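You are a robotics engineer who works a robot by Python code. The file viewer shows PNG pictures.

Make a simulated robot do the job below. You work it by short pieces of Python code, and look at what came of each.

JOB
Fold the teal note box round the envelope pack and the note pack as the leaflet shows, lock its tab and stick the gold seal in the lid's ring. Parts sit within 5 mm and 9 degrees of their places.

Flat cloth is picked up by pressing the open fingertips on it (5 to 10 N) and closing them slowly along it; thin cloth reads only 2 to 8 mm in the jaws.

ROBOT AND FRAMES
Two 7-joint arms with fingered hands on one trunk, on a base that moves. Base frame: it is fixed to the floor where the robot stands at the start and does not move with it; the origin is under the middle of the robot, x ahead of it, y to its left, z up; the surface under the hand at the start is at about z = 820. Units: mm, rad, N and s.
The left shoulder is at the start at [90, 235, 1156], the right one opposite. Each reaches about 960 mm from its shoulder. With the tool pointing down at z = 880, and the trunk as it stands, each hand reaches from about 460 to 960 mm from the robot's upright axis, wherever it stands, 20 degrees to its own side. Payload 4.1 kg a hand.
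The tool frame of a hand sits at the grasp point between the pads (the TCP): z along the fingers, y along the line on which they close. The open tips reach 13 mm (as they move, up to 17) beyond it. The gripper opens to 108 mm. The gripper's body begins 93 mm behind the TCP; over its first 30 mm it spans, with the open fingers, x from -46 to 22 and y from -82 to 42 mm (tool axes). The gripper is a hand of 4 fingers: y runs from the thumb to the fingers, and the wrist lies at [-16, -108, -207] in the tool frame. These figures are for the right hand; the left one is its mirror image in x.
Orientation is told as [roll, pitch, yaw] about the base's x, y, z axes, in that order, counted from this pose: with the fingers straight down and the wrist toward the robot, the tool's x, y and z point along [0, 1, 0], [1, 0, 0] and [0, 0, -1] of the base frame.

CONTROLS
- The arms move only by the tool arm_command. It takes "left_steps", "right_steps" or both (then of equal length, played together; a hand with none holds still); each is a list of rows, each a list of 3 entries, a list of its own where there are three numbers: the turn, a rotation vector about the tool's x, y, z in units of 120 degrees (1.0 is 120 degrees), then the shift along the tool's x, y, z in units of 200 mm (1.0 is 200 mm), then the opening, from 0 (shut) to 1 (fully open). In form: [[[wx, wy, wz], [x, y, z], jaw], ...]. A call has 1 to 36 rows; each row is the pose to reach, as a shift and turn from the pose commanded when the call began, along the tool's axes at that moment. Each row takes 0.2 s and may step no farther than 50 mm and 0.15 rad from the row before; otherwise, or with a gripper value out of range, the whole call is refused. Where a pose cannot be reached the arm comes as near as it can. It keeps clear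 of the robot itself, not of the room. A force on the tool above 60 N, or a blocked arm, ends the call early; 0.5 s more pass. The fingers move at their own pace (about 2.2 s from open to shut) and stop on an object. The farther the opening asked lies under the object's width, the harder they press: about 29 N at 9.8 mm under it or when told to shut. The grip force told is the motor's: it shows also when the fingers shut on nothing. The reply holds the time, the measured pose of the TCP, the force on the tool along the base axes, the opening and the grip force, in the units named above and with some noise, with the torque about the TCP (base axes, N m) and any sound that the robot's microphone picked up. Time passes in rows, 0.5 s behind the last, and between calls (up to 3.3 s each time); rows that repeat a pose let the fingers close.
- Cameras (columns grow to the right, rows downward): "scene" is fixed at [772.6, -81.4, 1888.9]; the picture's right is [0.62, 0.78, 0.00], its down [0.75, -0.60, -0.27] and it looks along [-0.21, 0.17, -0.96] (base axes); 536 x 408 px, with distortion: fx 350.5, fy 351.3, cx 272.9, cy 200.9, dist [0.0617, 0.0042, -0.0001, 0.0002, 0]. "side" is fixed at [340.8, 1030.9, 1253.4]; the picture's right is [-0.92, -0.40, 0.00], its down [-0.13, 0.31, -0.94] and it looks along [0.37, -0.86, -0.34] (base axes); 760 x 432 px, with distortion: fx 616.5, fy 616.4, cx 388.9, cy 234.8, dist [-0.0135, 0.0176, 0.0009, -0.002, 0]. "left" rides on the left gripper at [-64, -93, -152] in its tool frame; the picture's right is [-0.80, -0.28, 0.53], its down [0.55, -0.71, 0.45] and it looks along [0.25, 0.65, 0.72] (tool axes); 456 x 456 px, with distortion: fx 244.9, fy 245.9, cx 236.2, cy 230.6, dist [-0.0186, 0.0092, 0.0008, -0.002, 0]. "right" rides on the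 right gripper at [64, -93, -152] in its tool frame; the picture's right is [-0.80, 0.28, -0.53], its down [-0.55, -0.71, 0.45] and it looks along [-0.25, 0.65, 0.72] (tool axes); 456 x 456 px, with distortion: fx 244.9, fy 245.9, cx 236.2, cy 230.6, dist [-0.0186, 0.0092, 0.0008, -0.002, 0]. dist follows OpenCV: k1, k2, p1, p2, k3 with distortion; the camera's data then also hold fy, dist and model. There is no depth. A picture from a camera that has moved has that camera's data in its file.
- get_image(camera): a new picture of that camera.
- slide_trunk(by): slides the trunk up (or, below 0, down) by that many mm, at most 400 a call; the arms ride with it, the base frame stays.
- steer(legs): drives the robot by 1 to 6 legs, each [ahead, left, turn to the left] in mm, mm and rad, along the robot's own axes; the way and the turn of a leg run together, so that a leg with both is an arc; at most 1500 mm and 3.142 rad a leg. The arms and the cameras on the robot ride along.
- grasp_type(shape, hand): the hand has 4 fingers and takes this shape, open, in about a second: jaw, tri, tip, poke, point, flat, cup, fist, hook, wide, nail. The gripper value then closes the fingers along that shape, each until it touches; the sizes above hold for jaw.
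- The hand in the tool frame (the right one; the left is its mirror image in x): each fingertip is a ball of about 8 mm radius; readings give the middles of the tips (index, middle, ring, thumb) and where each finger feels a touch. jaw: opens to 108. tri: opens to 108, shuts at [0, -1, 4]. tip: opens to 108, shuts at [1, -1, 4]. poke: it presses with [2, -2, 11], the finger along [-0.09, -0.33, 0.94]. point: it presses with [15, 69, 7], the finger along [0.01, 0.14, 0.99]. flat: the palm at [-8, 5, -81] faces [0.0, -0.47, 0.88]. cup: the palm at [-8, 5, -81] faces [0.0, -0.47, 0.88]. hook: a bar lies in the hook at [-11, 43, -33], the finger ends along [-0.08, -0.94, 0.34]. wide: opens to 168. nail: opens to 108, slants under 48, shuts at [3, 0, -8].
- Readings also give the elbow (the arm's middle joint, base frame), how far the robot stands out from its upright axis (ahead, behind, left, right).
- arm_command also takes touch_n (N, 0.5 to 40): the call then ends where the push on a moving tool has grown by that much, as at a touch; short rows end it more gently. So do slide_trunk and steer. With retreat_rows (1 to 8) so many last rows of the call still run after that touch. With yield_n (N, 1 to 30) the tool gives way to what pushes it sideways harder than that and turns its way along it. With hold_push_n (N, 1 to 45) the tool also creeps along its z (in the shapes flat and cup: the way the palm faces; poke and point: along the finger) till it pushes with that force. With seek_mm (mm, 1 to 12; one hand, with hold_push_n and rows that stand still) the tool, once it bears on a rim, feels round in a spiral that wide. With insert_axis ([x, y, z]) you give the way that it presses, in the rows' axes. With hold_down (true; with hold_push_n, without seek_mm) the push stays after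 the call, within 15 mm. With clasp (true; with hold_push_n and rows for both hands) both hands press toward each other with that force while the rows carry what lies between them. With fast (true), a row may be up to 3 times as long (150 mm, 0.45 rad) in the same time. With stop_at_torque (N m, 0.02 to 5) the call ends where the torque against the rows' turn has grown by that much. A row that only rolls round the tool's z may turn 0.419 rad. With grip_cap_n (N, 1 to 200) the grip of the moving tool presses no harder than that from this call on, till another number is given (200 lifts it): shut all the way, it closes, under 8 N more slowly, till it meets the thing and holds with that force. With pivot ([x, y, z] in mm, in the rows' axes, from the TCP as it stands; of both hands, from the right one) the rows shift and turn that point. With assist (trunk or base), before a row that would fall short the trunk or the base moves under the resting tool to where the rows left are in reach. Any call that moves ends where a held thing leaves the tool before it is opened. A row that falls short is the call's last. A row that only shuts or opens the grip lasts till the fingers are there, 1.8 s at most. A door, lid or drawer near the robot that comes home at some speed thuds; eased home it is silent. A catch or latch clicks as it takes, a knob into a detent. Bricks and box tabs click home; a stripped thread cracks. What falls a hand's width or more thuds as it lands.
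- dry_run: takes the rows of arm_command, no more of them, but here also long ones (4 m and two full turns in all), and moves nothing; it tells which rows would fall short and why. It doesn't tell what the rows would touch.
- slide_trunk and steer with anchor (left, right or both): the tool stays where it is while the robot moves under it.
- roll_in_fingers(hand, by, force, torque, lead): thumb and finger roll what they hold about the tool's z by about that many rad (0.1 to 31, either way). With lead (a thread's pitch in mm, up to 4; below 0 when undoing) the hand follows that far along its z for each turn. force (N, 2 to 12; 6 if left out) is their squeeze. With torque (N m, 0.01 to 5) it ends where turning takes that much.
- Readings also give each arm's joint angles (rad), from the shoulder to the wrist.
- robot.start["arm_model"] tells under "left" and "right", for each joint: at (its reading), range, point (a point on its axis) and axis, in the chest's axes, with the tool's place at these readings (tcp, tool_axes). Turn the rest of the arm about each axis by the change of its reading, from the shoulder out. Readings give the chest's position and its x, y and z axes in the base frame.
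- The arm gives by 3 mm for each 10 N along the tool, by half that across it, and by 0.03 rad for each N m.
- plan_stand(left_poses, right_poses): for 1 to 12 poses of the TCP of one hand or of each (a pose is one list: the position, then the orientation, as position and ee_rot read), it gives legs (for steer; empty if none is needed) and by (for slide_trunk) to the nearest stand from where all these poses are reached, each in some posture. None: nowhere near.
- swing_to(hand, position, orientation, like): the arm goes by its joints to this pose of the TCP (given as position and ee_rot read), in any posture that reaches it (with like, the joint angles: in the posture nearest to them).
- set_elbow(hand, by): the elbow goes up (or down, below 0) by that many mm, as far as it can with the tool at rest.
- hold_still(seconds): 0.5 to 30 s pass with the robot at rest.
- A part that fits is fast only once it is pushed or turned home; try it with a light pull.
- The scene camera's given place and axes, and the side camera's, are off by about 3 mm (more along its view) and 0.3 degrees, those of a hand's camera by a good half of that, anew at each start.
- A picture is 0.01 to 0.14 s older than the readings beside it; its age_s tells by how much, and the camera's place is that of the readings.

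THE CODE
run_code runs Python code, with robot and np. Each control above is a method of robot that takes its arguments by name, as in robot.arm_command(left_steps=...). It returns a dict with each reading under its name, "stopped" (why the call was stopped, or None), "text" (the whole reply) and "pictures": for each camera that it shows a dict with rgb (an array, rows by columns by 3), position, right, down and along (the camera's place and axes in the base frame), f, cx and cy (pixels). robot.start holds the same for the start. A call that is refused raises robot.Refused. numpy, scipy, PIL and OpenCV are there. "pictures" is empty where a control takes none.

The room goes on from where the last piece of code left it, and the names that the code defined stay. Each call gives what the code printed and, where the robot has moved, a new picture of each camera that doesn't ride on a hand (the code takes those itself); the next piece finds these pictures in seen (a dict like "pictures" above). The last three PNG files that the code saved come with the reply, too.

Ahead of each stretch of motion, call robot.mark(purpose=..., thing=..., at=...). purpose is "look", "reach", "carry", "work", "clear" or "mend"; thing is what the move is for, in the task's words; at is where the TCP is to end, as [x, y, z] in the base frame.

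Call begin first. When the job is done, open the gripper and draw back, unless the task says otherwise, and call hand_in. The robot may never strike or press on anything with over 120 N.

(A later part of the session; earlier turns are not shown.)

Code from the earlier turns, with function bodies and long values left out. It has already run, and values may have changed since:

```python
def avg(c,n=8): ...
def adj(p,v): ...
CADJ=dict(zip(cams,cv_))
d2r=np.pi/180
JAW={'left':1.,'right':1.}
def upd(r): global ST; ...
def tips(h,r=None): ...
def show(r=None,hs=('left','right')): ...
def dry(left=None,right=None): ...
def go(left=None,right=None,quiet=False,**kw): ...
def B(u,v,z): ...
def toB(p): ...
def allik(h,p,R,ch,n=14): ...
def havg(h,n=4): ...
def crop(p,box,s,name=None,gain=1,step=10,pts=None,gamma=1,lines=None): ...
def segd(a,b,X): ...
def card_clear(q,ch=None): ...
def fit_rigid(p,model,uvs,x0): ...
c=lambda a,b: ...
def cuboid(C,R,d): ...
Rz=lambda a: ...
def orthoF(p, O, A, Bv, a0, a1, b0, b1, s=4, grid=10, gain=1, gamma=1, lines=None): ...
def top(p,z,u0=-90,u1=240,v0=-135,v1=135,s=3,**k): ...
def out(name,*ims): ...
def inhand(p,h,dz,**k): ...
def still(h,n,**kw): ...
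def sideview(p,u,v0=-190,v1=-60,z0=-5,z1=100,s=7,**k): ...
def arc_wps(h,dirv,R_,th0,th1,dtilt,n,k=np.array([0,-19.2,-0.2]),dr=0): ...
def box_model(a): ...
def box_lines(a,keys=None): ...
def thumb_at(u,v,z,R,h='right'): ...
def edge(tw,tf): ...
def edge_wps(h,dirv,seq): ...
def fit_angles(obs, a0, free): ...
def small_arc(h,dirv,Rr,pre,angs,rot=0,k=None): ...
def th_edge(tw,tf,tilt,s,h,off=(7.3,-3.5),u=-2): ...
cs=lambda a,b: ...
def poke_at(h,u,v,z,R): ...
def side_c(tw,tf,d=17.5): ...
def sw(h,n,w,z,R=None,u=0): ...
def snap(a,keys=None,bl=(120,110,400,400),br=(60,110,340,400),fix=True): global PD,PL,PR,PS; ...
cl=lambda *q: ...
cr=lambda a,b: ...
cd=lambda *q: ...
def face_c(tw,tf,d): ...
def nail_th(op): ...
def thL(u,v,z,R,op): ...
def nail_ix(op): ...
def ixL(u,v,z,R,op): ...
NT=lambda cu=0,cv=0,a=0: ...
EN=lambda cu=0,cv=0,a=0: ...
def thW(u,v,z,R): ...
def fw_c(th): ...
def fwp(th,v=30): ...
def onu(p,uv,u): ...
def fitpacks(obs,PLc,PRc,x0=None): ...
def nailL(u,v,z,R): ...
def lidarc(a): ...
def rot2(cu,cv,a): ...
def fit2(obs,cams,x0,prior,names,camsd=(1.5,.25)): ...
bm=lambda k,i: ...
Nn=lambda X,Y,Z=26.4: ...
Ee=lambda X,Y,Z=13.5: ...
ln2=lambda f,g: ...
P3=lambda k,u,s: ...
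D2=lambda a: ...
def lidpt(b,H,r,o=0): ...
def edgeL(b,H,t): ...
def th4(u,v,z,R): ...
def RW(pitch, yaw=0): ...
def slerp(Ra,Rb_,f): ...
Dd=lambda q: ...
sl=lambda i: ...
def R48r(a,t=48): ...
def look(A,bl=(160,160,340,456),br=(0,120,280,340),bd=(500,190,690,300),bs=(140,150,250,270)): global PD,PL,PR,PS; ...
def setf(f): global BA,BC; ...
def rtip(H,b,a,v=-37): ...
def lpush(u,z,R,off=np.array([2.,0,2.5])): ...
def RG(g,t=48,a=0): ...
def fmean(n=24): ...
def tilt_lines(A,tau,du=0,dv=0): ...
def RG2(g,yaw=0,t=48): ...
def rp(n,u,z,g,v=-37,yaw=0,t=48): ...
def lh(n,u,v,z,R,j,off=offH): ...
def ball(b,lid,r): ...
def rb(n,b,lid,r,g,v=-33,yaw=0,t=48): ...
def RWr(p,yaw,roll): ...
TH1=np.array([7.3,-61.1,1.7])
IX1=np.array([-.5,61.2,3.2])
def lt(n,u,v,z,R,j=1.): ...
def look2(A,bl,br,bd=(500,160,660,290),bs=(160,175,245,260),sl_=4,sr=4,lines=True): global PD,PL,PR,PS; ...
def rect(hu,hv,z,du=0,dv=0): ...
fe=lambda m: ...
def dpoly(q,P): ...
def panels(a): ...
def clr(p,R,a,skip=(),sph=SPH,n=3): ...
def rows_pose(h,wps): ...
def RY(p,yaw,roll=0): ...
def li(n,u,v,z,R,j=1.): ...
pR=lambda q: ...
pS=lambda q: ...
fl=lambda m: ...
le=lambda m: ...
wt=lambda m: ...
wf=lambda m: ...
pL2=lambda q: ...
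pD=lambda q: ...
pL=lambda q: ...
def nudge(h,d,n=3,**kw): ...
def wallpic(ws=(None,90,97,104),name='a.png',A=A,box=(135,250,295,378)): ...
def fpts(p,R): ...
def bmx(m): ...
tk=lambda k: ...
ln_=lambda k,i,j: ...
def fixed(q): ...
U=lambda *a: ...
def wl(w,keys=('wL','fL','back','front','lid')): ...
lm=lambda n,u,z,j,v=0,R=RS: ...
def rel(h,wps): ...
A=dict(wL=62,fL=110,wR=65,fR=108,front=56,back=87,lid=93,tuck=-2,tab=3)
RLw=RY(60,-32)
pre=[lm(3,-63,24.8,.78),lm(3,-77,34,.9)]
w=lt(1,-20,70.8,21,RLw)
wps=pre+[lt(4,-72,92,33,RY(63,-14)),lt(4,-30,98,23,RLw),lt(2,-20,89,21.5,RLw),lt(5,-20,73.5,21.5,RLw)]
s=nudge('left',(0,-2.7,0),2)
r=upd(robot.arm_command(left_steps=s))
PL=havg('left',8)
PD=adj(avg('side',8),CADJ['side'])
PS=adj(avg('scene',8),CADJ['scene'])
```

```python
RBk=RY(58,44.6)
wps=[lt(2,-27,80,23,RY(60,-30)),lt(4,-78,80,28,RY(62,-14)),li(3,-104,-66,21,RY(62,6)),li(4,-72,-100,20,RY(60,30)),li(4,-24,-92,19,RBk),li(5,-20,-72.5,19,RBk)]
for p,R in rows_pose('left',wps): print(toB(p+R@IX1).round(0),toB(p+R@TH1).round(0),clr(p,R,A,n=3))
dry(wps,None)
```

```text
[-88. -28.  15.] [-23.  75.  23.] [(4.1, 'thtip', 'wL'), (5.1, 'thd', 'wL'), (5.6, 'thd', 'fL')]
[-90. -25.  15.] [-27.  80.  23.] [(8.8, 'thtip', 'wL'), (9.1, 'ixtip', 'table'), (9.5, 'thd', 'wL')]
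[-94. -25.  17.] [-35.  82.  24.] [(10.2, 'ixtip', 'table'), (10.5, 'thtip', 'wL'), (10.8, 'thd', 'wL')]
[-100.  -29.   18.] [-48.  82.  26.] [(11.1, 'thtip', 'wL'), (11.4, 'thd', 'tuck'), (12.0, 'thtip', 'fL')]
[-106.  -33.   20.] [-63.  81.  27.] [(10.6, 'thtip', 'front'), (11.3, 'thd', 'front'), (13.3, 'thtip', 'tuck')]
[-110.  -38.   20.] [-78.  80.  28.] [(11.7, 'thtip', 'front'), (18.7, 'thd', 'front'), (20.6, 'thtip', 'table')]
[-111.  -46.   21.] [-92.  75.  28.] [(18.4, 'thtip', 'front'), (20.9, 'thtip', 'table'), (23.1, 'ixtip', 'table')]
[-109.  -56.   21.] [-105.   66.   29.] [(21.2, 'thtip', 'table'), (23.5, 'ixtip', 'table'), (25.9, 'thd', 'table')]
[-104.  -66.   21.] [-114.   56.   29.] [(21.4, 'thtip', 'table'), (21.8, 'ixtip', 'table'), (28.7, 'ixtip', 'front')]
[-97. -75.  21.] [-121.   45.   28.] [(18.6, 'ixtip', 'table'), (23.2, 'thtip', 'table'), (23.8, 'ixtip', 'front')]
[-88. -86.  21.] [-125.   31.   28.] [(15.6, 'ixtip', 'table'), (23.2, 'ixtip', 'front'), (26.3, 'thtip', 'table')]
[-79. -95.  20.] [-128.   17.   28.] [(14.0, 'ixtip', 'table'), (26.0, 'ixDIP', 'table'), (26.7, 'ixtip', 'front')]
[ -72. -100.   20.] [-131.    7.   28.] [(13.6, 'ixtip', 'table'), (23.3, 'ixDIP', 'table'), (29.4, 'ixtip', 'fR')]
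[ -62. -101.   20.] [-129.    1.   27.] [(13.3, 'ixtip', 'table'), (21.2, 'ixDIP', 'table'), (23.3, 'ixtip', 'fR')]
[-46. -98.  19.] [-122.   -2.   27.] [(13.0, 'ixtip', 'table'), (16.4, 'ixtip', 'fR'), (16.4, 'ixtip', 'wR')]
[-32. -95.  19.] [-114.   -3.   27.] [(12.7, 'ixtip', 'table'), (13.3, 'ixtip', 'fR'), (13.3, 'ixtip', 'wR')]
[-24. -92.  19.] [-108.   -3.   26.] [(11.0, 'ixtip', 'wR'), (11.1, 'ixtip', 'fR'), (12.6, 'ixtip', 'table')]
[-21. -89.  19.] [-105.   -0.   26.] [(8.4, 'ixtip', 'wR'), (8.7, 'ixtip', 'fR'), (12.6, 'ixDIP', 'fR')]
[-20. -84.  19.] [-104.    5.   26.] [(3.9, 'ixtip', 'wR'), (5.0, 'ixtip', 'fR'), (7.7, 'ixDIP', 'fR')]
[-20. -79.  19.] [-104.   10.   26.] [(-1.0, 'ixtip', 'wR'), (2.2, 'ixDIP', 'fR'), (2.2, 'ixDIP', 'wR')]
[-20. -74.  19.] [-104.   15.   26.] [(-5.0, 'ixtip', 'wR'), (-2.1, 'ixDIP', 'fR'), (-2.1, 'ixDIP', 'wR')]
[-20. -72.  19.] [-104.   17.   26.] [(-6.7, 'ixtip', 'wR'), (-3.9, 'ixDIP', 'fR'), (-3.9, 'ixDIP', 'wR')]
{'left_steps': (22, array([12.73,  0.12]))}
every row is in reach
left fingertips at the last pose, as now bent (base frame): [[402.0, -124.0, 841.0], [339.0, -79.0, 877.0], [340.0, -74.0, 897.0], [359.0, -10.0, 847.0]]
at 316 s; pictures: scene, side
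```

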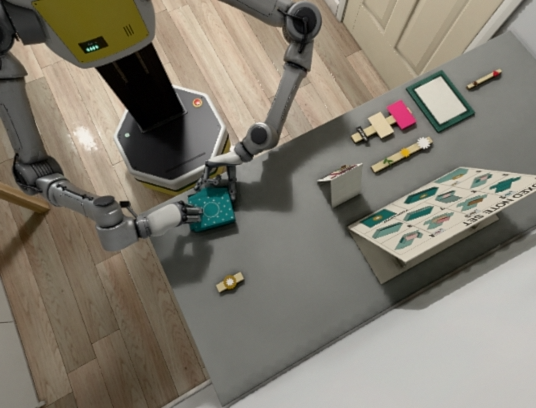

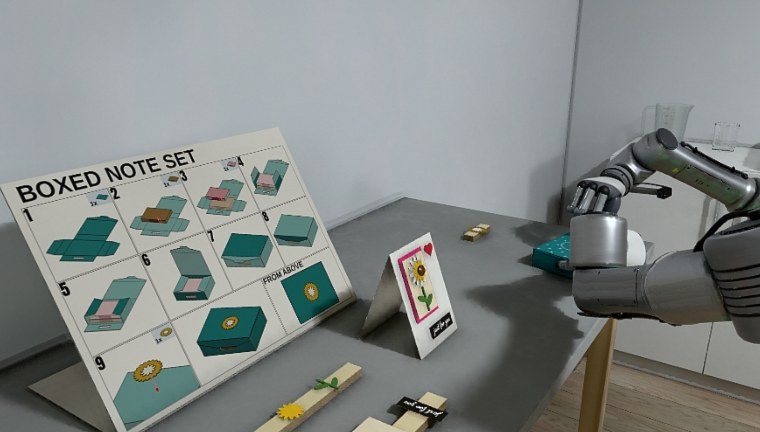

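```python
wps=[lt(2,-28,80,23,RY(60,-30)),lt(3,-78,81,28,RY(62,-14)),li(3,-104,-66,21,RY(62,6)),li(4,-72,-100,20,RY(60,30)),li(4,-24,-92,19,RBk),li(5,-20,-72,19,RBk)]
robot.mark(purpose='mend',thing='right side wall of the note box (push upright)',at=list(map(float,wps[-1][1])))
r=go(left=wps)
print(toB(tips('left')[0]),toB(tips('left')[3]),toB(tips('right')[0]))
A.update(wR=86,fR=93)
look2(A,(170,190,320,410),(100,200,300,390),sl_=4,sr=4)
```

```text
t 320.9 stopped: None
left [375.6 -69.1 841. ] [ 58.04  -0.06 -68.12] F [-0.3, 0.2, -0.1] T [-0.01, 0.01, -0.03] open 105.6 grip 0.1 nail
   tips [[0.2, 60.8, 3.6], [9.2, -4.1, -49.5], [26.9, -7.8, -59.7], [6.5, -59.8, 2.2]] q [0.867, 0.492, -1.431, 2.053, -0.246, -1.531, 0.356] elb [229.7, 302.4, 932.7]
  > right_touch: [[2.5, -1.5, 9.2], -, -, -]
  > left joints allow a turn about the tool's z of: [2.443, -2.094]
[-20.6  -73.81  18.02] [-103.3    14.     23.99] [ -2.32 -30.9   41.88]
at 321 s; pictures: scene, side, a.png, b.png
```

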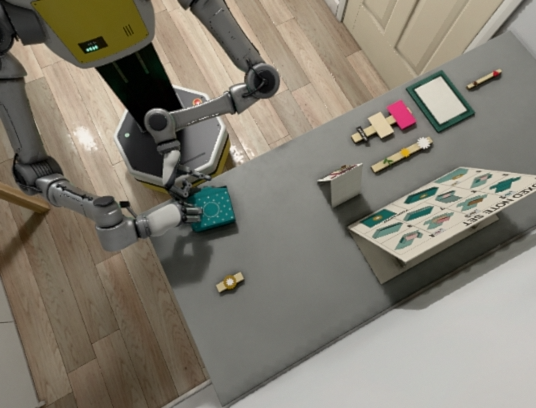

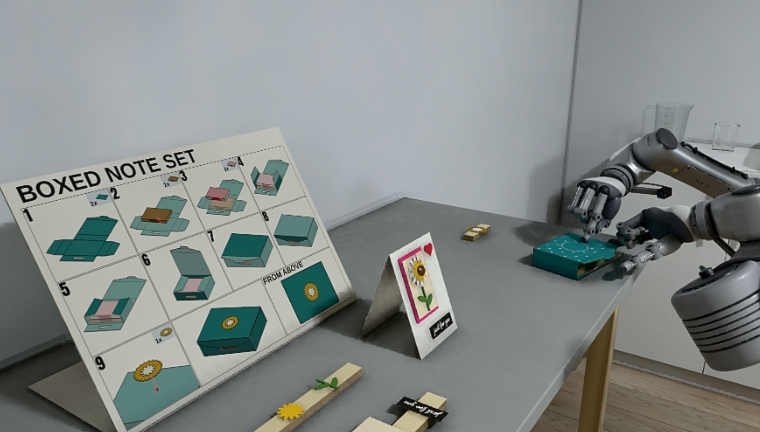

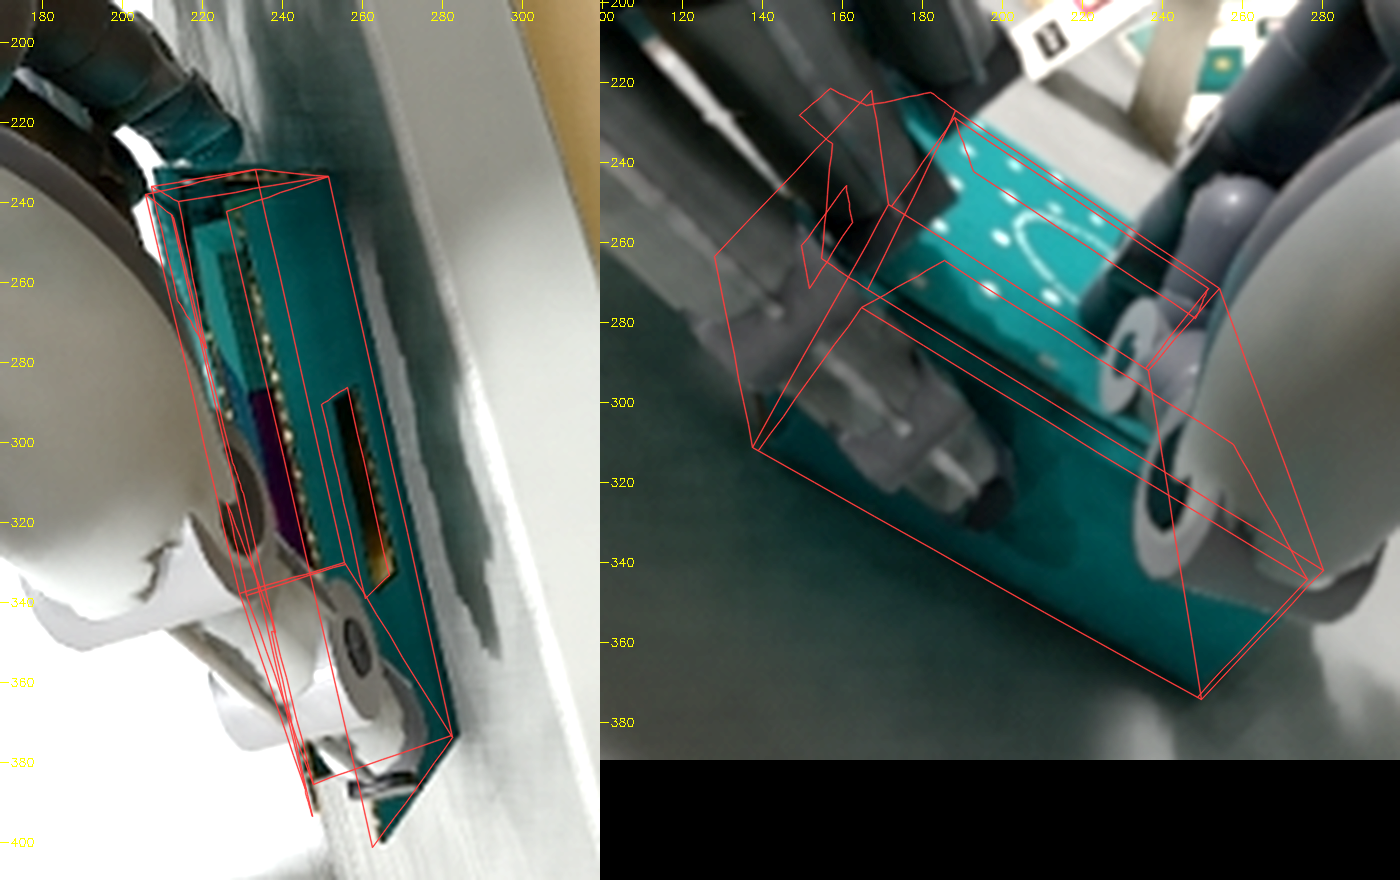

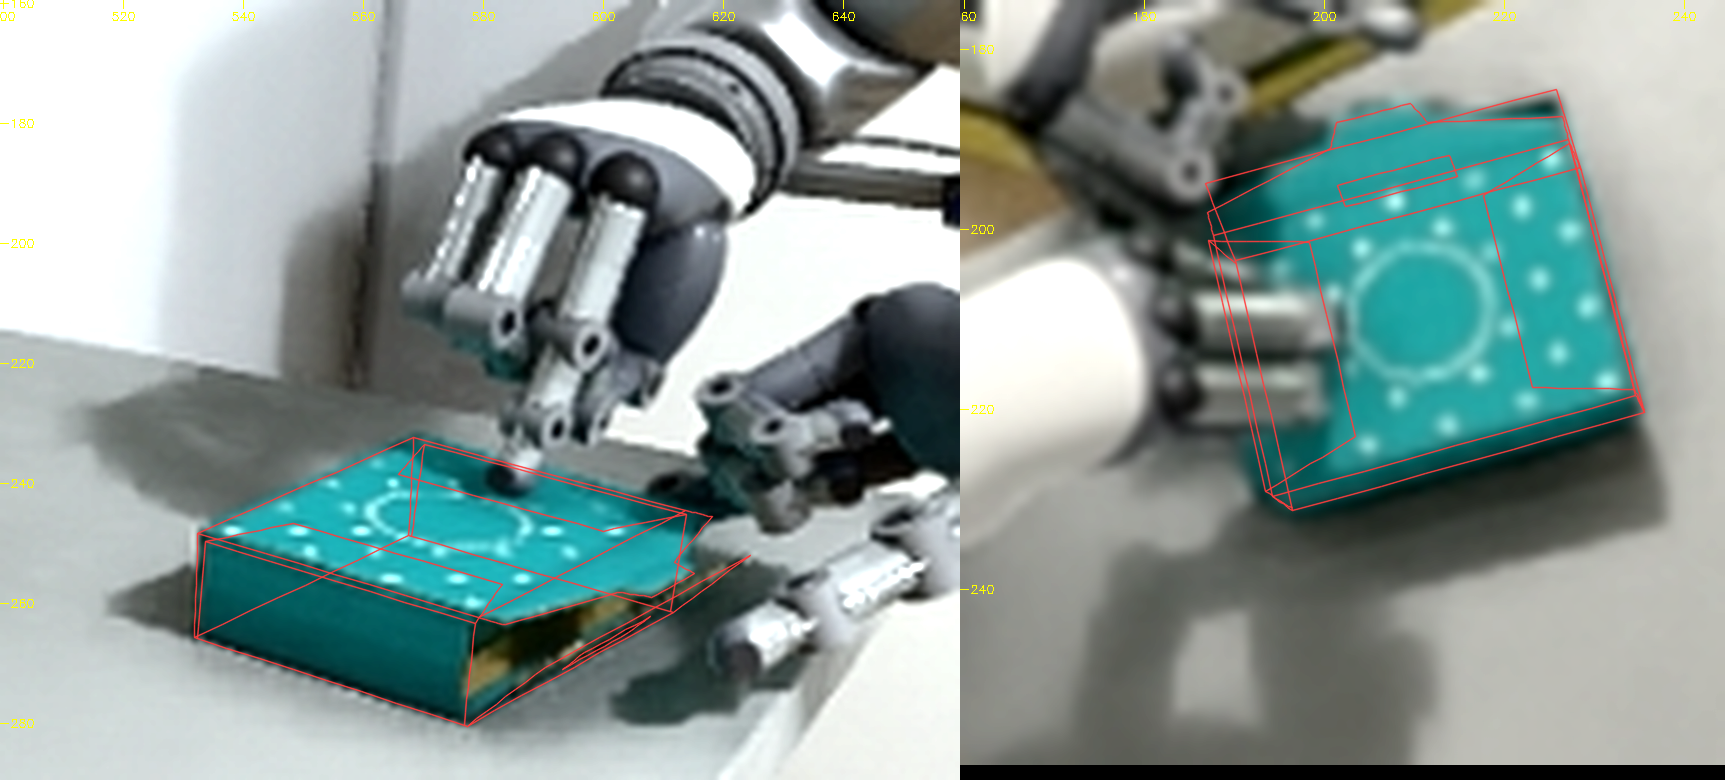

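```python
s=nudge('left',(0,4.5,0),3); r=upd(robot.arm_command(left_steps=s)); show(r,['left'])
print(toB(tips('left')[0]))
PL=havg('left',8);PR=havg('right',8);PD=adj(avg('side',8),CADJ['side']);PS=adj(avg('scene',8),CADJ['scene'])
A.update(wR=90,fR=90)
out('a.png',crop(PL,(195,215,265,275),9,None,2.6,10,gamma=.7),crop(PL,(195,215,265,275),9,None,2.6,10,gamma=.7,lines=box_lines(A)))
out('b.png',crop(PR,(215,300,290,385),7,None,2.6,10,gamma=.75),crop(PR,(215,300,290,385),7,None,2.6,10,gamma=.75,lines=box_lines(A)),crop(PS,(180,195,240,240),10,None,1.8,10,gamma=.8))
```

```text
t 321.8 stopped: None
left [376.4 -63.5 841.3] [ 58.04  -0.17 -68.12] F [1.0, 0.0, -0.3] T [-0.02, 0.0, -0.01] open 105.6 grip 0.0 nail
   tips [[-0.2, 61.5, 4.0], [9.2, -4.1, -49.5], [26.9, -7.8, -59.7], [6.5, -59.8, 2.2]] q [0.862, 0.504, -1.429, 2.059, -0.25, -1.524, 0.356] elb [227.2, 304.8, 935.7]
  > left_touch: [[2.3, 57.0, 6.7], -, -, -]
  > right_touch: [[1.5, -1.0, 9.2], -, -, -]
  > left joints allow a turn about the tool's z of: [2.443, -2.094]
[-21.42 -68.74  17.9 ]
at 322 s; pictures: scene, side, a.png, b.png
```

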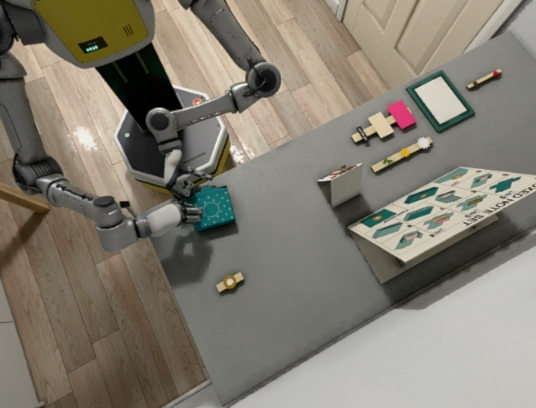

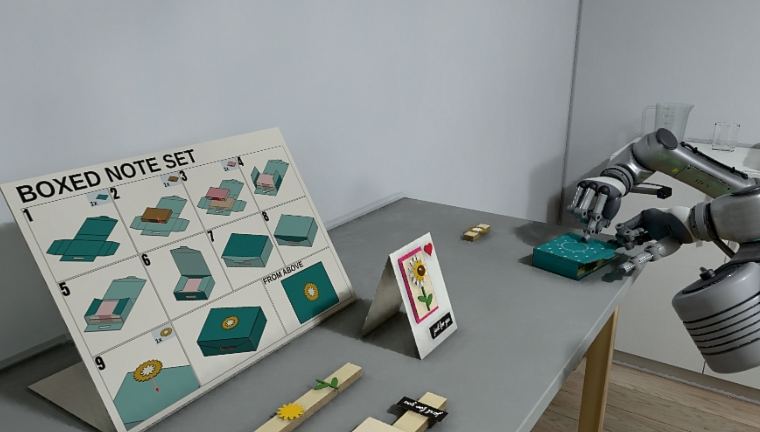

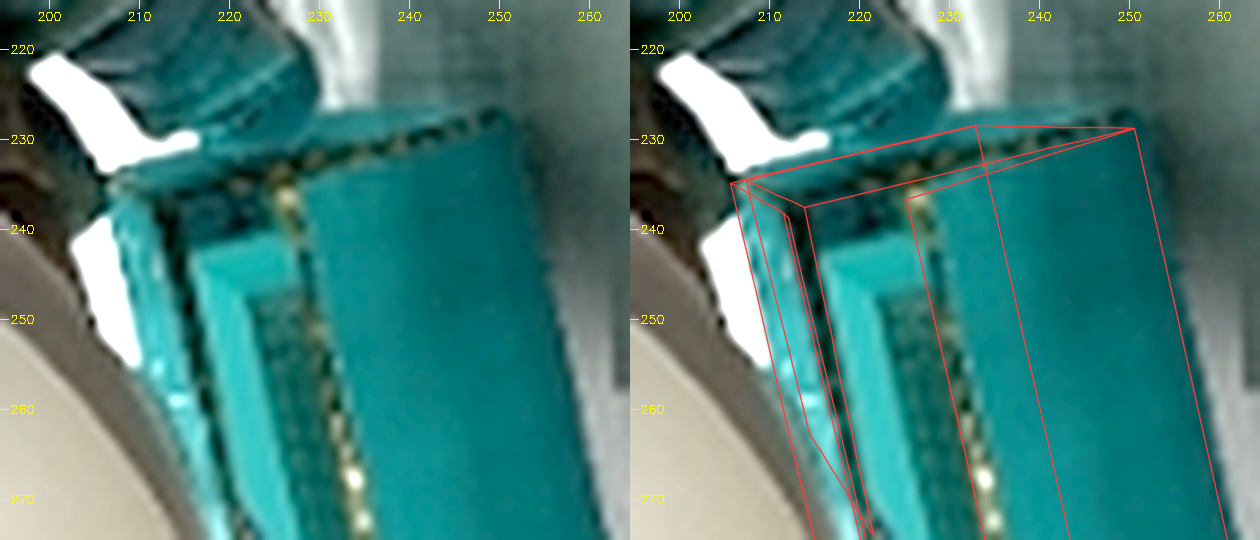

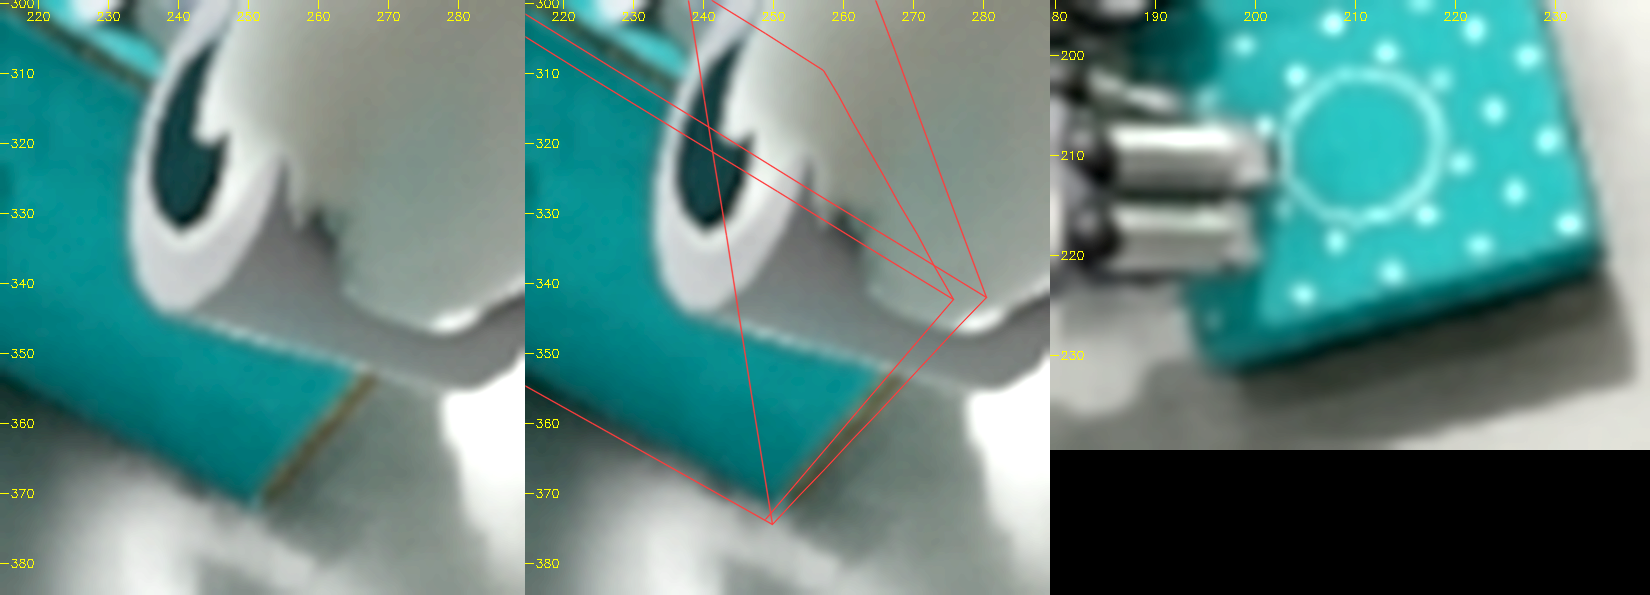

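```python
import time
def sim(paths,k2,mu,err,slope=24.,N=7000,st0=None,kn=2.5,rec=False,wallu=-46.65,C=(-47.,33.3),r=7.4):
    """paths (n,m,2): ball centre waypoints, equal time; returns states"""
    n=len(k2); k1=.6; C=np.array(C); ph=np.zeros(n);be=np.zeros(n);php=np.zeros(n);bep=np.zeros(n)
    if st0 is not None: ph+=st0[0];be+=st0[1];php+=st0[0];bep+=st0[1]
    ax=np.array([-np.cos(slope*d2r),np.sin(slope*d2r)]); Tt=np.zeros((5,n)); Fm=np.zeros(n); bm_=be.copy(); pm=ph.copy(); m_=paths.shape[1]; H=[]
    Pold=paths[:,0]+err; dph=np.zeros(n); dbe=np.zeros(n); cr=lambda a,b:a[:,0]*b[:,1]-a[:,1]*b[:,0]; dot=lambda a,b:a[:,0]*b[:,0]+a[:,1]*b[:,1]; perp=lambda a:np.stack([-a[:,1],a[:,0]],1)
    for it in range(N):
        x=min(it/(N*.95),1)*(m_-1); i=min(int(x),m_-2); P=paths[:,i]*(1-(x-i))+paths[:,i+1]*(x-i)+err; dP=P-Pold; Pold=P
        t1=np.stack([-np.cos(ph*d2r),-np.sin(ph*d2r)],1); t2=np.stack([-np.cos((ph+be)*d2r),-np.sin((ph+be)*d2r)],1); Rt=C+18.75*t1; Tp=Rt+9*t2
        M1=np.zeros(n);M2=np.zeros(n);Ft=np.zeros((n,2))
        s2=np.clip(dot(P-Rt,t2),0,9); s1=np.clip(dot(P-C,t1),0,18.75)
        a1=np.clip((Rt-P)@ax,0,40); a2=np.clip((Tp-P)@ax,0,40)
        cs=[(Rt+s2[:,None]*t2,P,1,s2>0),(C+s1[:,None]*t1,P,0,(s1<18.75)|(s2<=0)),(Rt,P+a1[:,None]*ax,0,a1>0),(Tp,P+a2[:,None]*ax,1,a2>0)]
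        for j,(Q,O,tb,on) in enumerate(cs+[(Tp,None,1,None)]):
            if O is None: Nn_=np.maximum(Q[:,0]+.65-wallu,0)*kn*((Q[:,1]<9.6)|(Q[:,1]>17.9))*(Q[:,0]<wallu+1.5); nn=np.tile([-1.,0],(n,1)); dO=0*dP; m__=.5
            else:
                d=Q-O; L=np.sqrt(dot(d,d))+1e-9; nn=d/L[:,None]; Nn_=np.maximum(r+.65-L,0)*kn*on; dO=dP; m__=mu
            Qc=Q-.65*nn; tt=perp(nn); vQ=perp(Qc-C)*(dph*d2r)[:,None]+tb*perp(Qc-Rt)*(dbe*d2r)[:,None]
            Tt[j]=np.clip(Tt[j]+kn*dot(dO-vQ,tt),-m__*Nn_,m__*Nn_); F=nn*Nn_[:,None]+tt*Tt[j][:,None]
            M1+=cr(Qc-C,F); M2+=tb*cr(Qc-Rt,F)
            if O is not None: Ft+=F
        m1=k1*(ph-php); m2=k2*(be-bep)
        dph=(M1-m1-np.maximum(ph-91,0)*20)/55; dbe=(M2-m2)/7; ph=ph+dph; be=be+dbe
        for th,tp in((ph,php),(be,bep)):
            e=th-tp-.316*tp; tp+=np.sign(e)*np.maximum(np.abs(e)-26,0)/1.316
        Fm=np.maximum(Fm,np.hypot(*Ft.T)); bm_=np.maximum(bm_,be); pm=np.maximum(pm,ph)
        if rec and it%(N//20)==0: H.append(np.c_[P,ph,be,Ft])
    return dict(ph=ph,be=be,php=php,bep=bep,Fm=Fm,bm=bm_,pm=pm,H=np.array(H),Tp=Tp)
def rs(w,m=13):
    w=np.array(w,float); s=np.r_[0,np.cumsum(np.linalg.norm(np.diff(w,axis=0),axis=1))]; t=np.linspace(0,s[-1],m); return np.c_[np.interp(t,s,w[:,0]),np.interp(t,s,w[:,1])]
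cands={
'a':[(-78,42),(-78,26),(-72,20),(-60,19)],
'b':[(-79,41),(-77,30),(-70,24),(-58,22)],
'c':[(-83,37),(-76,30),(-68,24),(-57,22)],
'd':[(-84,35),(-77,31),(-70,26),(-58,23)],
'e':[(-77,42),(-75,22),(-68,16),(-57,17)],
'f':[(-81,40),(-78,28),(-72,25),(-58,24)],
'g':[(-84,36),(-76,27),(-68,20),(-57,18)],
'h':[(-76,42),(-72,18),(-65,12),(-56,14)]}
import itertools
par=list(itertools.product([.18,.6],[.7,1.2],[(0,0),(1.5,0),(-1.5,0),(0,1.5),(0,-1.5)]))
P_=np.array([rs(w,25) for w in cands.values() for _ in par]); k2=np.array([p[0] for w in cands for p in par]); mu=np.array([p[1] for w in cands for p in par]); er=np.array([p[2] for w in cands for p in par],float)
t0=time.time(); S_=sim(P_,k2,mu,er); print(time.time()-t0)
for i,k in enumerate(cands):
    s=slice(i*20,i*20+20); print(k,'bmax',S_['bm'][s].round().astype(int).reshape(4,5).tolist(),'F',S_['Fm'][s].reshape(4,5).max(1).round(1),'phimax',S_['pm'][s].reshape(4,5).mean(1).round())
```

```text
3.7103071212768555
a bmax [[143, 60, 138, 147, 139], [167, 58, 161, 151, 161], [10, 9, 10, 10, 10], [10, 10, 12, 10, 11]] F [16.  24.1  2.6  2.8] phimax [39. 40. 71. 71.]
b bmax [[24, 21, 52, 21, 53], [64, 42, 155, 38, 65], [8, 7, 8, 7, 9], [8, 7, 9, 7, 9]] F [ 6.3 15.2  2.4  3.2] phimax [74. 64. 74. 74.]
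c bmax [[65, 19, 153, 18, 149], [158, 1, 156, 0, 154], [7, 6, 150, 6, 148], [0, 6, 155, 6, 154]] F [ 8.4 10.1  9.2 19.9] phimax [50. 44. 51. 52.]
d bmax [[158, 161, 156, 0, 152], [160, 162, 158, 0, 155], [152, 0, 152, 0, 150], [157, 0, 156, 0, 154]] F [ 5.9  5.2  8.1 13.1] phimax [20. 20. 31. 36.]
e bmax [[58, 33, 140, 49, 69], [55, 30, 167, 46, 64], [10, 9, 11, 9, 11], [10, 9, 11, 9, 11]] F [17.  26.3  2.7  3. ] phimax [74. 74. 82. 82.]
f bmax [[63, 26, 160, 24, 156], [163, 164, 162, 167, 158], [9, 8, 9, 8, 9], [9, 8, 11, 8, 10]] F [12.3 14.4  2.7  3.9] phimax [51. 15. 71. 71.]
g bmax [[137, 88, 136, 144, 130], [169, 173, 162, 150, 162], [141, 8, 141, 8, 138], [154, 8, 147, 164, 145]] F [15.3 26.  13.4 32.4] phimax [33. 30. 47. 43.]
h bmax [[46, 26, 70, 25, 71], [42, 25, 63, 24, 64], [10, 9, 11, 9, 11], [9, 9, 11, 9, 11]] F [9.4 9.4 2.9 3.1] phimax [85. 85. 86. 86.]
at 322 s; pictures: none, as the robot has not moved
```

```python
def opt(x0,sd,par,gens=8,pop=48,N=4000,seed=0,fix=None,**kw):
    rng=np.random.default_rng(seed); x=np.array(x0,float).ravel(); sd=np.ones_like(x)*sd; npar=len(par); best=None
    for g in range(gens):
        X=x+sd*rng.standard_normal((pop,len(x))); X[0]=x
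        W=[w.reshape(-1,2) if fix is None else np.vstack([fix,w.reshape(-1,2)]) for w in X]
        P_=np.repeat(np.array([rs(w,25) for w in W]),npar,0); k2=np.tile([p[0] for p in par],pop); mu=np.tile([p[1] for p in par],pop); er=np.tile(np.array([p[2] for p in par],float),(pop,1))
        S_=sim(P_,k2,mu,er,N=N,**kw); c=np.maximum(142-S_['bm'],0)/40+np.maximum(S_['Fm']-np.where(k2>.4,7,3.5),0)/5+np.maximum(S_['bm']-156,0)/30
        c=c.reshape(pop,npar).mean(1)+np.array([np.maximum(w[:,0]+56,0).sum()+np.maximum(11-w[:,1],0).sum() for w in W])*.1
        o=np.argsort(c)[:pop//6]; x=X[o].mean(0); sd=.6*sd+.4*X[o].std(0)+.03
        if best is None or c[o[0]]<best[0]: i=o[0]; best=(c[i],W[i].round(1),S_['bm'].reshape(pop,-1)[i].round(),S_['Fm'].reshape(pop,-1)[i].round(1),S_['pm'].reshape(pop,-1)[i].round())
    return best
E5=[(0,0),(1.3,0),(-1.3,0),(0,1.3),(0,-1.3)]
t0=time.time()
b1=opt([(-82,38),(-78,30),(-73,26),(-67,24),(-59,23)],1.8,list(itertools.product([.18,.6],[.7,1.1],E5)),gens=8)
print(time.time()-t0); print(b1[0],b1[1].tolist()); print(b1[2].reshape(-1,5)); print(b1[3].reshape(-1,5)); print(b1[4].reshape(-1,5))
b2=opt([(-80,41),(-79,30),(-76,24),(-68,22),(-59,22)],1.8,list(itertools.product([.15,.25],[.7,1.1],E5)),gens=7)
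print(time.time()-t0); print(b2[0],b2[1].tolist()); print(b2[2].reshape(-1,5)); print(b2[3].reshape(-1,5)); print(b2[4].reshape(-1,5))
```

```text
34.09327459335327
0.04745845522454108 [[-88.7, 36.1], [-80.3, 29.8], [-77.5, 23.4], [-66.8, 27.4], [-63.9, 25.3]]
[[153. 157. 145. 156. 149.]
 [155. 159. 145. 159. 150.]
 [146. 151. 138. 149. 141.]
 [146. 152. 138. 150. 141.]]
[[3.3 3.6 2.2 3.7 2.9]
 [3.3 3.6 2.2 3.7 2.9]
 [5.7 6.7 5.6 6.3 5.2]
 [5.7 7.9 5.6 7.9 5.2]]
[[0. 0. 0. 1. 0.]
 [0. 0. 0. 1. 0.]
 [2. 2. 7. 2. 3.]
 [2. 2. 7. 2. 3.]]
71.90864777565002
0.09206123459120572 [[-84.9, 35.5], [-78.7, 27.3], [-76.9, 21.6], [-69.5, 22.5], [-63.5, 23.6]]
[[150. 154. 144. 154. 145.]
 [152. 155. 144. 156. 148.]
 [148. 152. 141. 152. 144.]
 [150. 154. 141. 154. 147.]]
[[2.7 2.9 2.3 2.9 2.4]
 [2.9 4.6 2.3 3.6 2.4]
 [3.3 3.8 2.9 3.6 3.1]
 [4.9 7.  2.9 5.5 4.1]]
[[ 6.  9.  3.  6.  6.]
 [ 6.  9.  3.  6.  6.]
 [ 7. 10.  4.  6.  6.]
 [ 7. 10.  4.  6.  6.]]
at 322 s; pictures: none, as the robot has not moved
```

```python
RT=RY(68,-6)
A.update(front=47,back=87.5,lid=92.5)
wps=[li(3,-27,-85,19,RY(58,43)),li(4,-72,-92,17,RY(61,28)),li(4,-92,-54,14,RY(66,6)),li(3,-76,-28,13,RT),li(2,-66,-28,17.5,RT),li(2,-59.5,-28,20.5,RT),li(3,-53.2,-28,21.5,RT)]
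for p,R in rows_pose('left',wps): print(toB(p+R@IX1).round(0),toB(p+R@TH1).round(0),clr(p,R,A,n=3))
dry(wps,None)
```

```text
[-22. -74.  18.] [-105.   16.   26.] [(3.4, 'ixtip', 'wR'), (5.8, 'mPIP', 'tuck'), (9.5, 'ixtip', 'fR')]
[-24. -80.  19.] [-106.   10.   26.] [(10.1, 'ixtip', 'wR'), (10.3, 'mPIP', 'tuck'), (12.4, 'ixtip', 'table')]
[-27. -85.  19.] [-108.    6.   26.] [(12.6, 'ixtip', 'table'), (14.6, 'mPIP', 'tuck'), (14.7, 'ixtip', 'wR')]
[-35. -88.  19.] [-114.    6.   26.] [(12.4, 'ixtip', 'table'), (17.6, 'ixtip', 'wR'), (19.9, 'mPIP', 'tuck')]
[-49. -91.  18.] [-121.    8.   26.] [(11.9, 'ixtip', 'table'), (19.8, 'ixDIP', 'table'), (20.9, 'ixtip', 'wR')]
[-62. -93.  18.] [-126.   11.   25.] [(11.2, 'ixtip', 'table'), (18.9, 'ixDIP', 'table'), (22.6, 'ixtip', 'front')]
[-72. -92.  17.] [-127.   17.   25.] [(10.6, 'ixtip', 'table'), (19.7, 'ixDIP', 'table'), (22.7, 'ixtip', 'front')]
[-78. -86.  16.] [-124.   27.   24.] [(9.9, 'ixtip', 'table'), (19.0, 'ixtip', 'front'), (20.9, 'ixDIP', 'table')]
[-85. -76.  16.] [-119.   42.   23.] [(9.3, 'ixtip', 'table'), (14.8, 'ixtip', 'front'), (17.7, 'thtip', 'table')]
[-90. -64.  15.] [-111.   56.   22.] [(8.9, 'ixtip', 'table'), (14.9, 'thtip', 'table'), (15.2, 'ixtip', 'front')]
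[-92. -54.  14.] [-103.   68.   22.] [(8.4, 'ixtip', 'table'), (14.3, 'thtip', 'table'), (17.6, 'ixtip', 'front')]
[-89. -44.  14.] [-90.  78.  21.] [(7.2, 'ixtip', 'table'), (13.9, 'thtip', 'table'), (15.5, 'ixtip', 'front')]
[-83. -34.  13.] [-73.  88.  21.] [(6.8, 'ixtip', 'table'), (10.2, 'ixtip', 'front'), (13.2, 'ixDIP', 'table')]
[-76. -28.  13.] [-62.  93.  21.] [(5.1, 'ixtip', 'front'), (6.6, 'ixtip', 'table'), (12.1, 'ixDIP', 'table')]
[-70. -27.  15.] [-56.  94.  23.] [(-0.2, 'ixtip', 'front'), (8.4, 'ixtip', 'table'), (9.3, 'ixDIP', 'front')]
[-66. -28.  18.] [-52.  93.  25.] [(-5.3, 'ixtip', 'front'), (4.5, 'ixDIP', 'front'), (7.6, 'ixDIP', 'tab')]
[-62. -28.  19.] [-48.  93.  27.] [(-7.2, 'ixtip', 'front'), (0.9, 'ixDIP', 'front'), (4.9, 'ixDIP', 'tab')]
[-59. -28.  20.] [-45.  93.  28.] [(-4.2, 'ixtip', 'front'), (-1.7, 'ixDIP', 'front'), (3.2, 'ixDIP', 'tab')]
[-57. -28.  21.] [-42.  93.  29.] [(-4.1, 'ixDIP', 'front'), (-1.8, 'ixtip', 'front'), (1.8, 'ixDIP', 'tuck')]
[-54. -28.  21.] [-40.  93.  29.] [(-5.4, 'ixDIP', 'front'), (-0.1, 'ixDIP', 'tuck'), (0.2, 'ixmid', 'tab')]
[-53. -28.  21.] [-39.  93.  29.] [(-5.6, 'ixDIP', 'front'), (-0.8, 'ixmid', 'tab'), (-0.7, 'ixDIP', 'tuck')]
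{'left_steps': (21, array([15.55,  0.1 ]))}
every row is in reach
left fingertips at the last pose, as now bent (base frame): [[390.0, -70.0, 844.0], [380.0, 10.0, 872.0], [381.0, 14.0, 892.0], [450.0, 37.0, 850.0]]
at 322 s; pictures: scene, side
```

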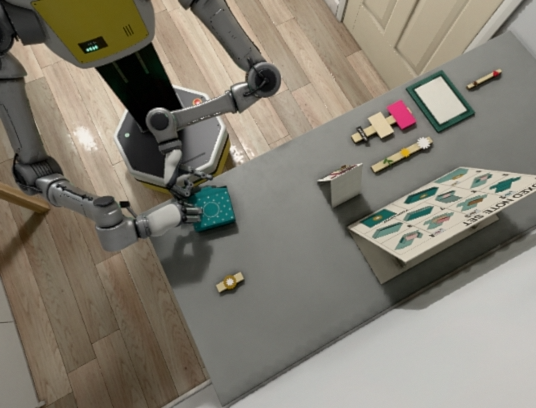

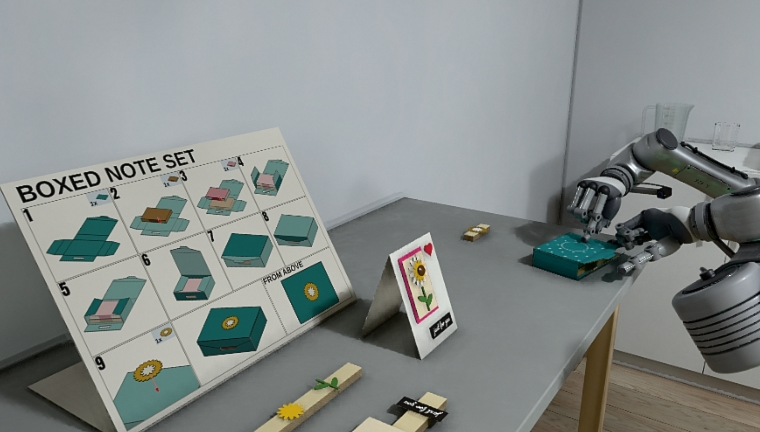

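```python
wps=[li(3,-27,-85,19,RY(58,43)),li(4,-72,-92,17,RY(61,28)),li(4,-92,-55,14,RY(66,6)),li(3,-76,-31,13.5,RT),li(2,-66,-31,17.5,RT),li(2,-59.5,-31,20,RT),li(3,-54,-31,21,RT)]
robot.mark(purpose='work',thing='front wall of the note box',at=list(map(float,wps[-1][1])))
r=go(left=wps)
print(toB(tips('left')[0]),toB(tips('left')[3]),toB(tips('right')[0]))
A.update(front=90)
look2(A,(200,190,330,370),(110,200,290,385),sl_=5,sr=5)
```

```text
t 326.5 stopped: None
left [415.5 -16.1 845.4] [  68.01   -0.34 -118.14] F [-0.7, 0.2, -0.3] T [0.02, 0.01, -0.1] open 100.6 grip 0.1 nail
   tips [[-0.6, 60.4, 3.2], [9.2, -4.1, -49.5], [26.9, -7.8, -59.7], [6.5, -59.8, 2.2]] q [0.728, 0.974, -1.244, 1.876, -0.705, -0.073, 0.429] elb [180.2, 473.1, 993.9]
  > left_touch: [[2.1, 60.5, 9.4], -, -, -]
  > right_touch: [[1.4, -2.2, 9.2], -, -, -]
  > left joints allow a turn about the tool's z of: [3.665, -1.571]
[-51.96 -28.67  22.71] [-38.26  90.8   28.94] [ -5.55 -32.61  40.2 ]
at 327 s; pictures: scene, side, a.png, b.png
```

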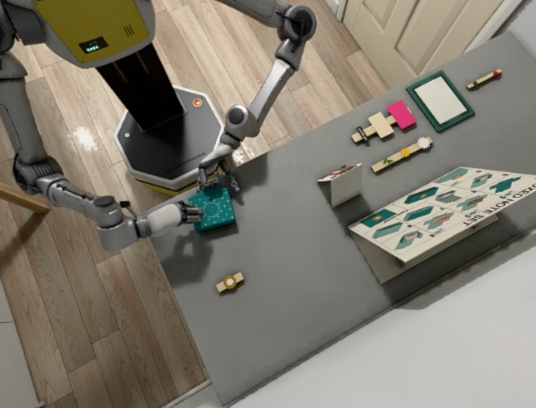

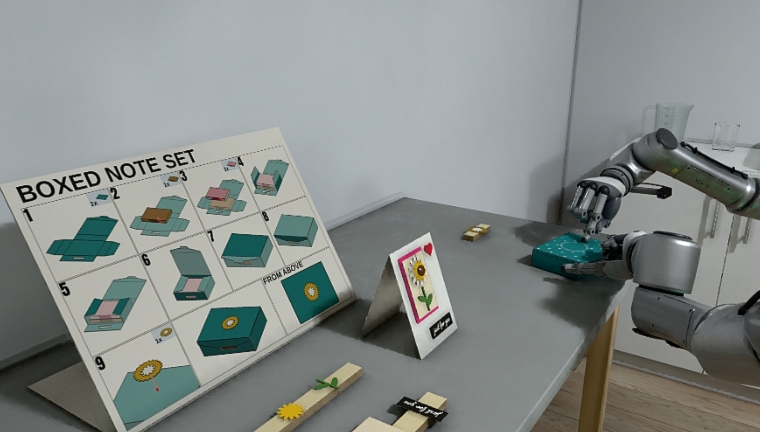

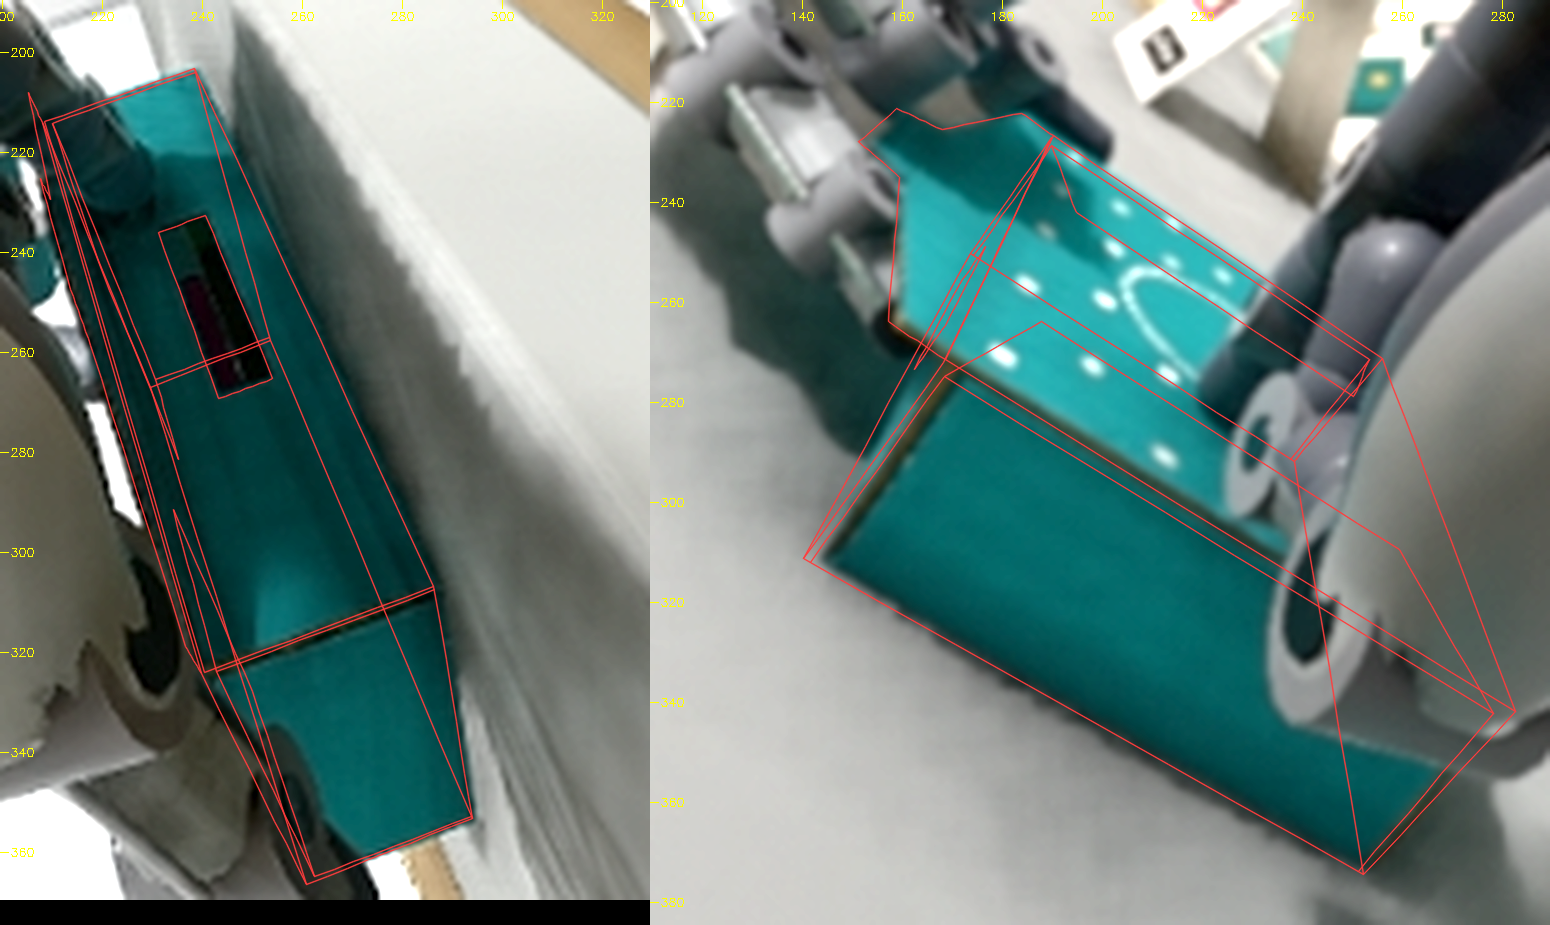

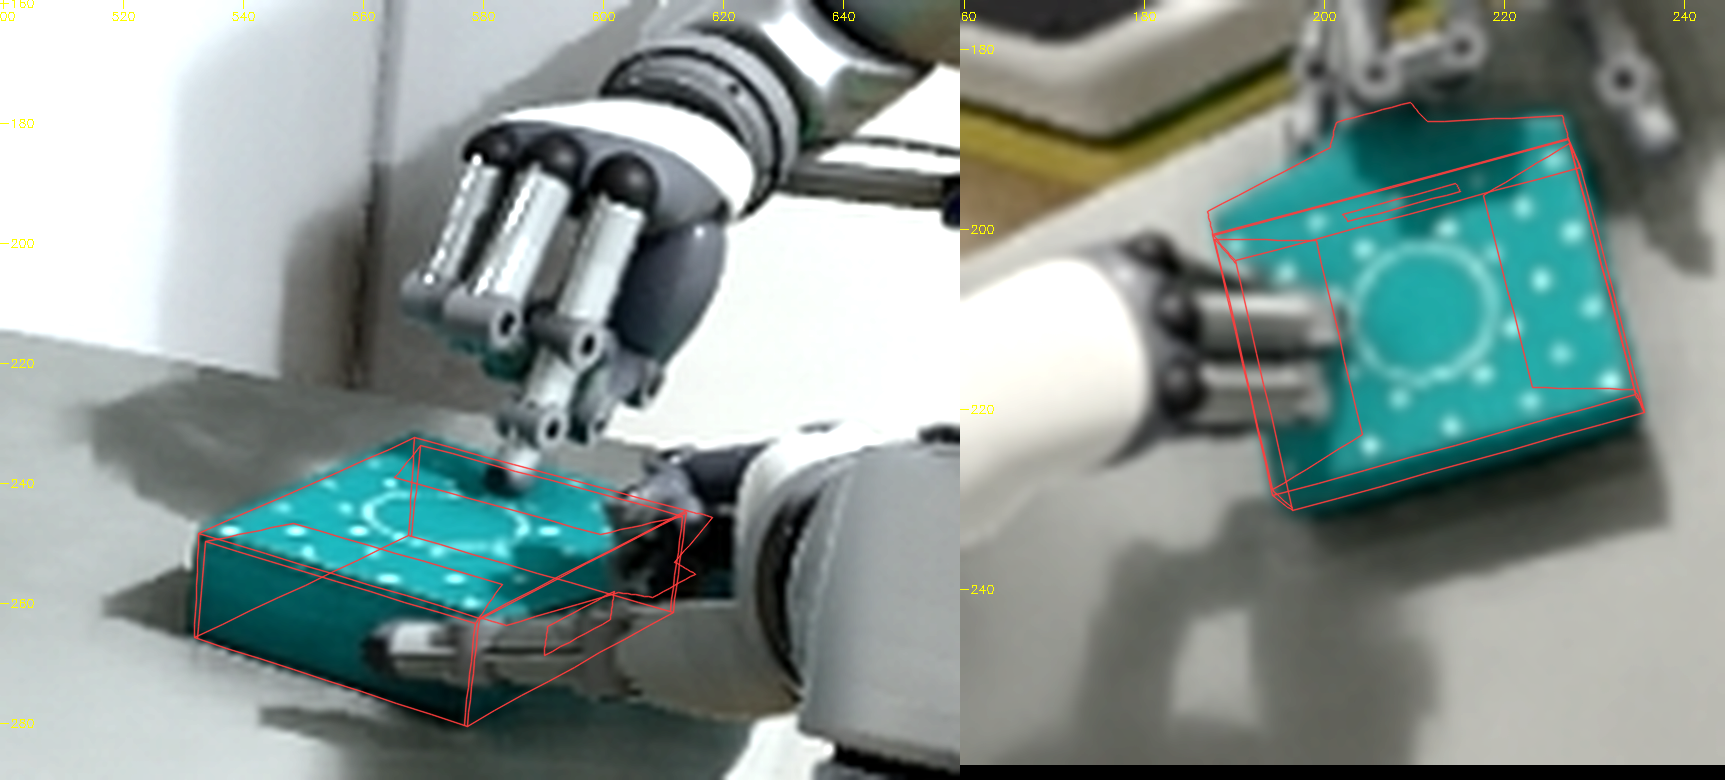

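```python
PR=havg('right',8);PL=havg('left',8);PS=adj(avg('scene',8),CADJ['scene']);PD=adj(avg('side',8),CADJ['side'])
out('a.png',crop(PR,(135,215,205,320),9,None,2.4,10,gamma=.75),crop(PR,(225,295,290,385),9,None,2.4,10,gamma=.75))
out('b.png',crop(PL,(200,195,265,280),9,None,2.8,10,gamma=.7),crop(PL,(228,295,303,375),9,None,2.8,10,gamma=.7))
```

```text
at 330 s; pictures: a.png, b.png
```

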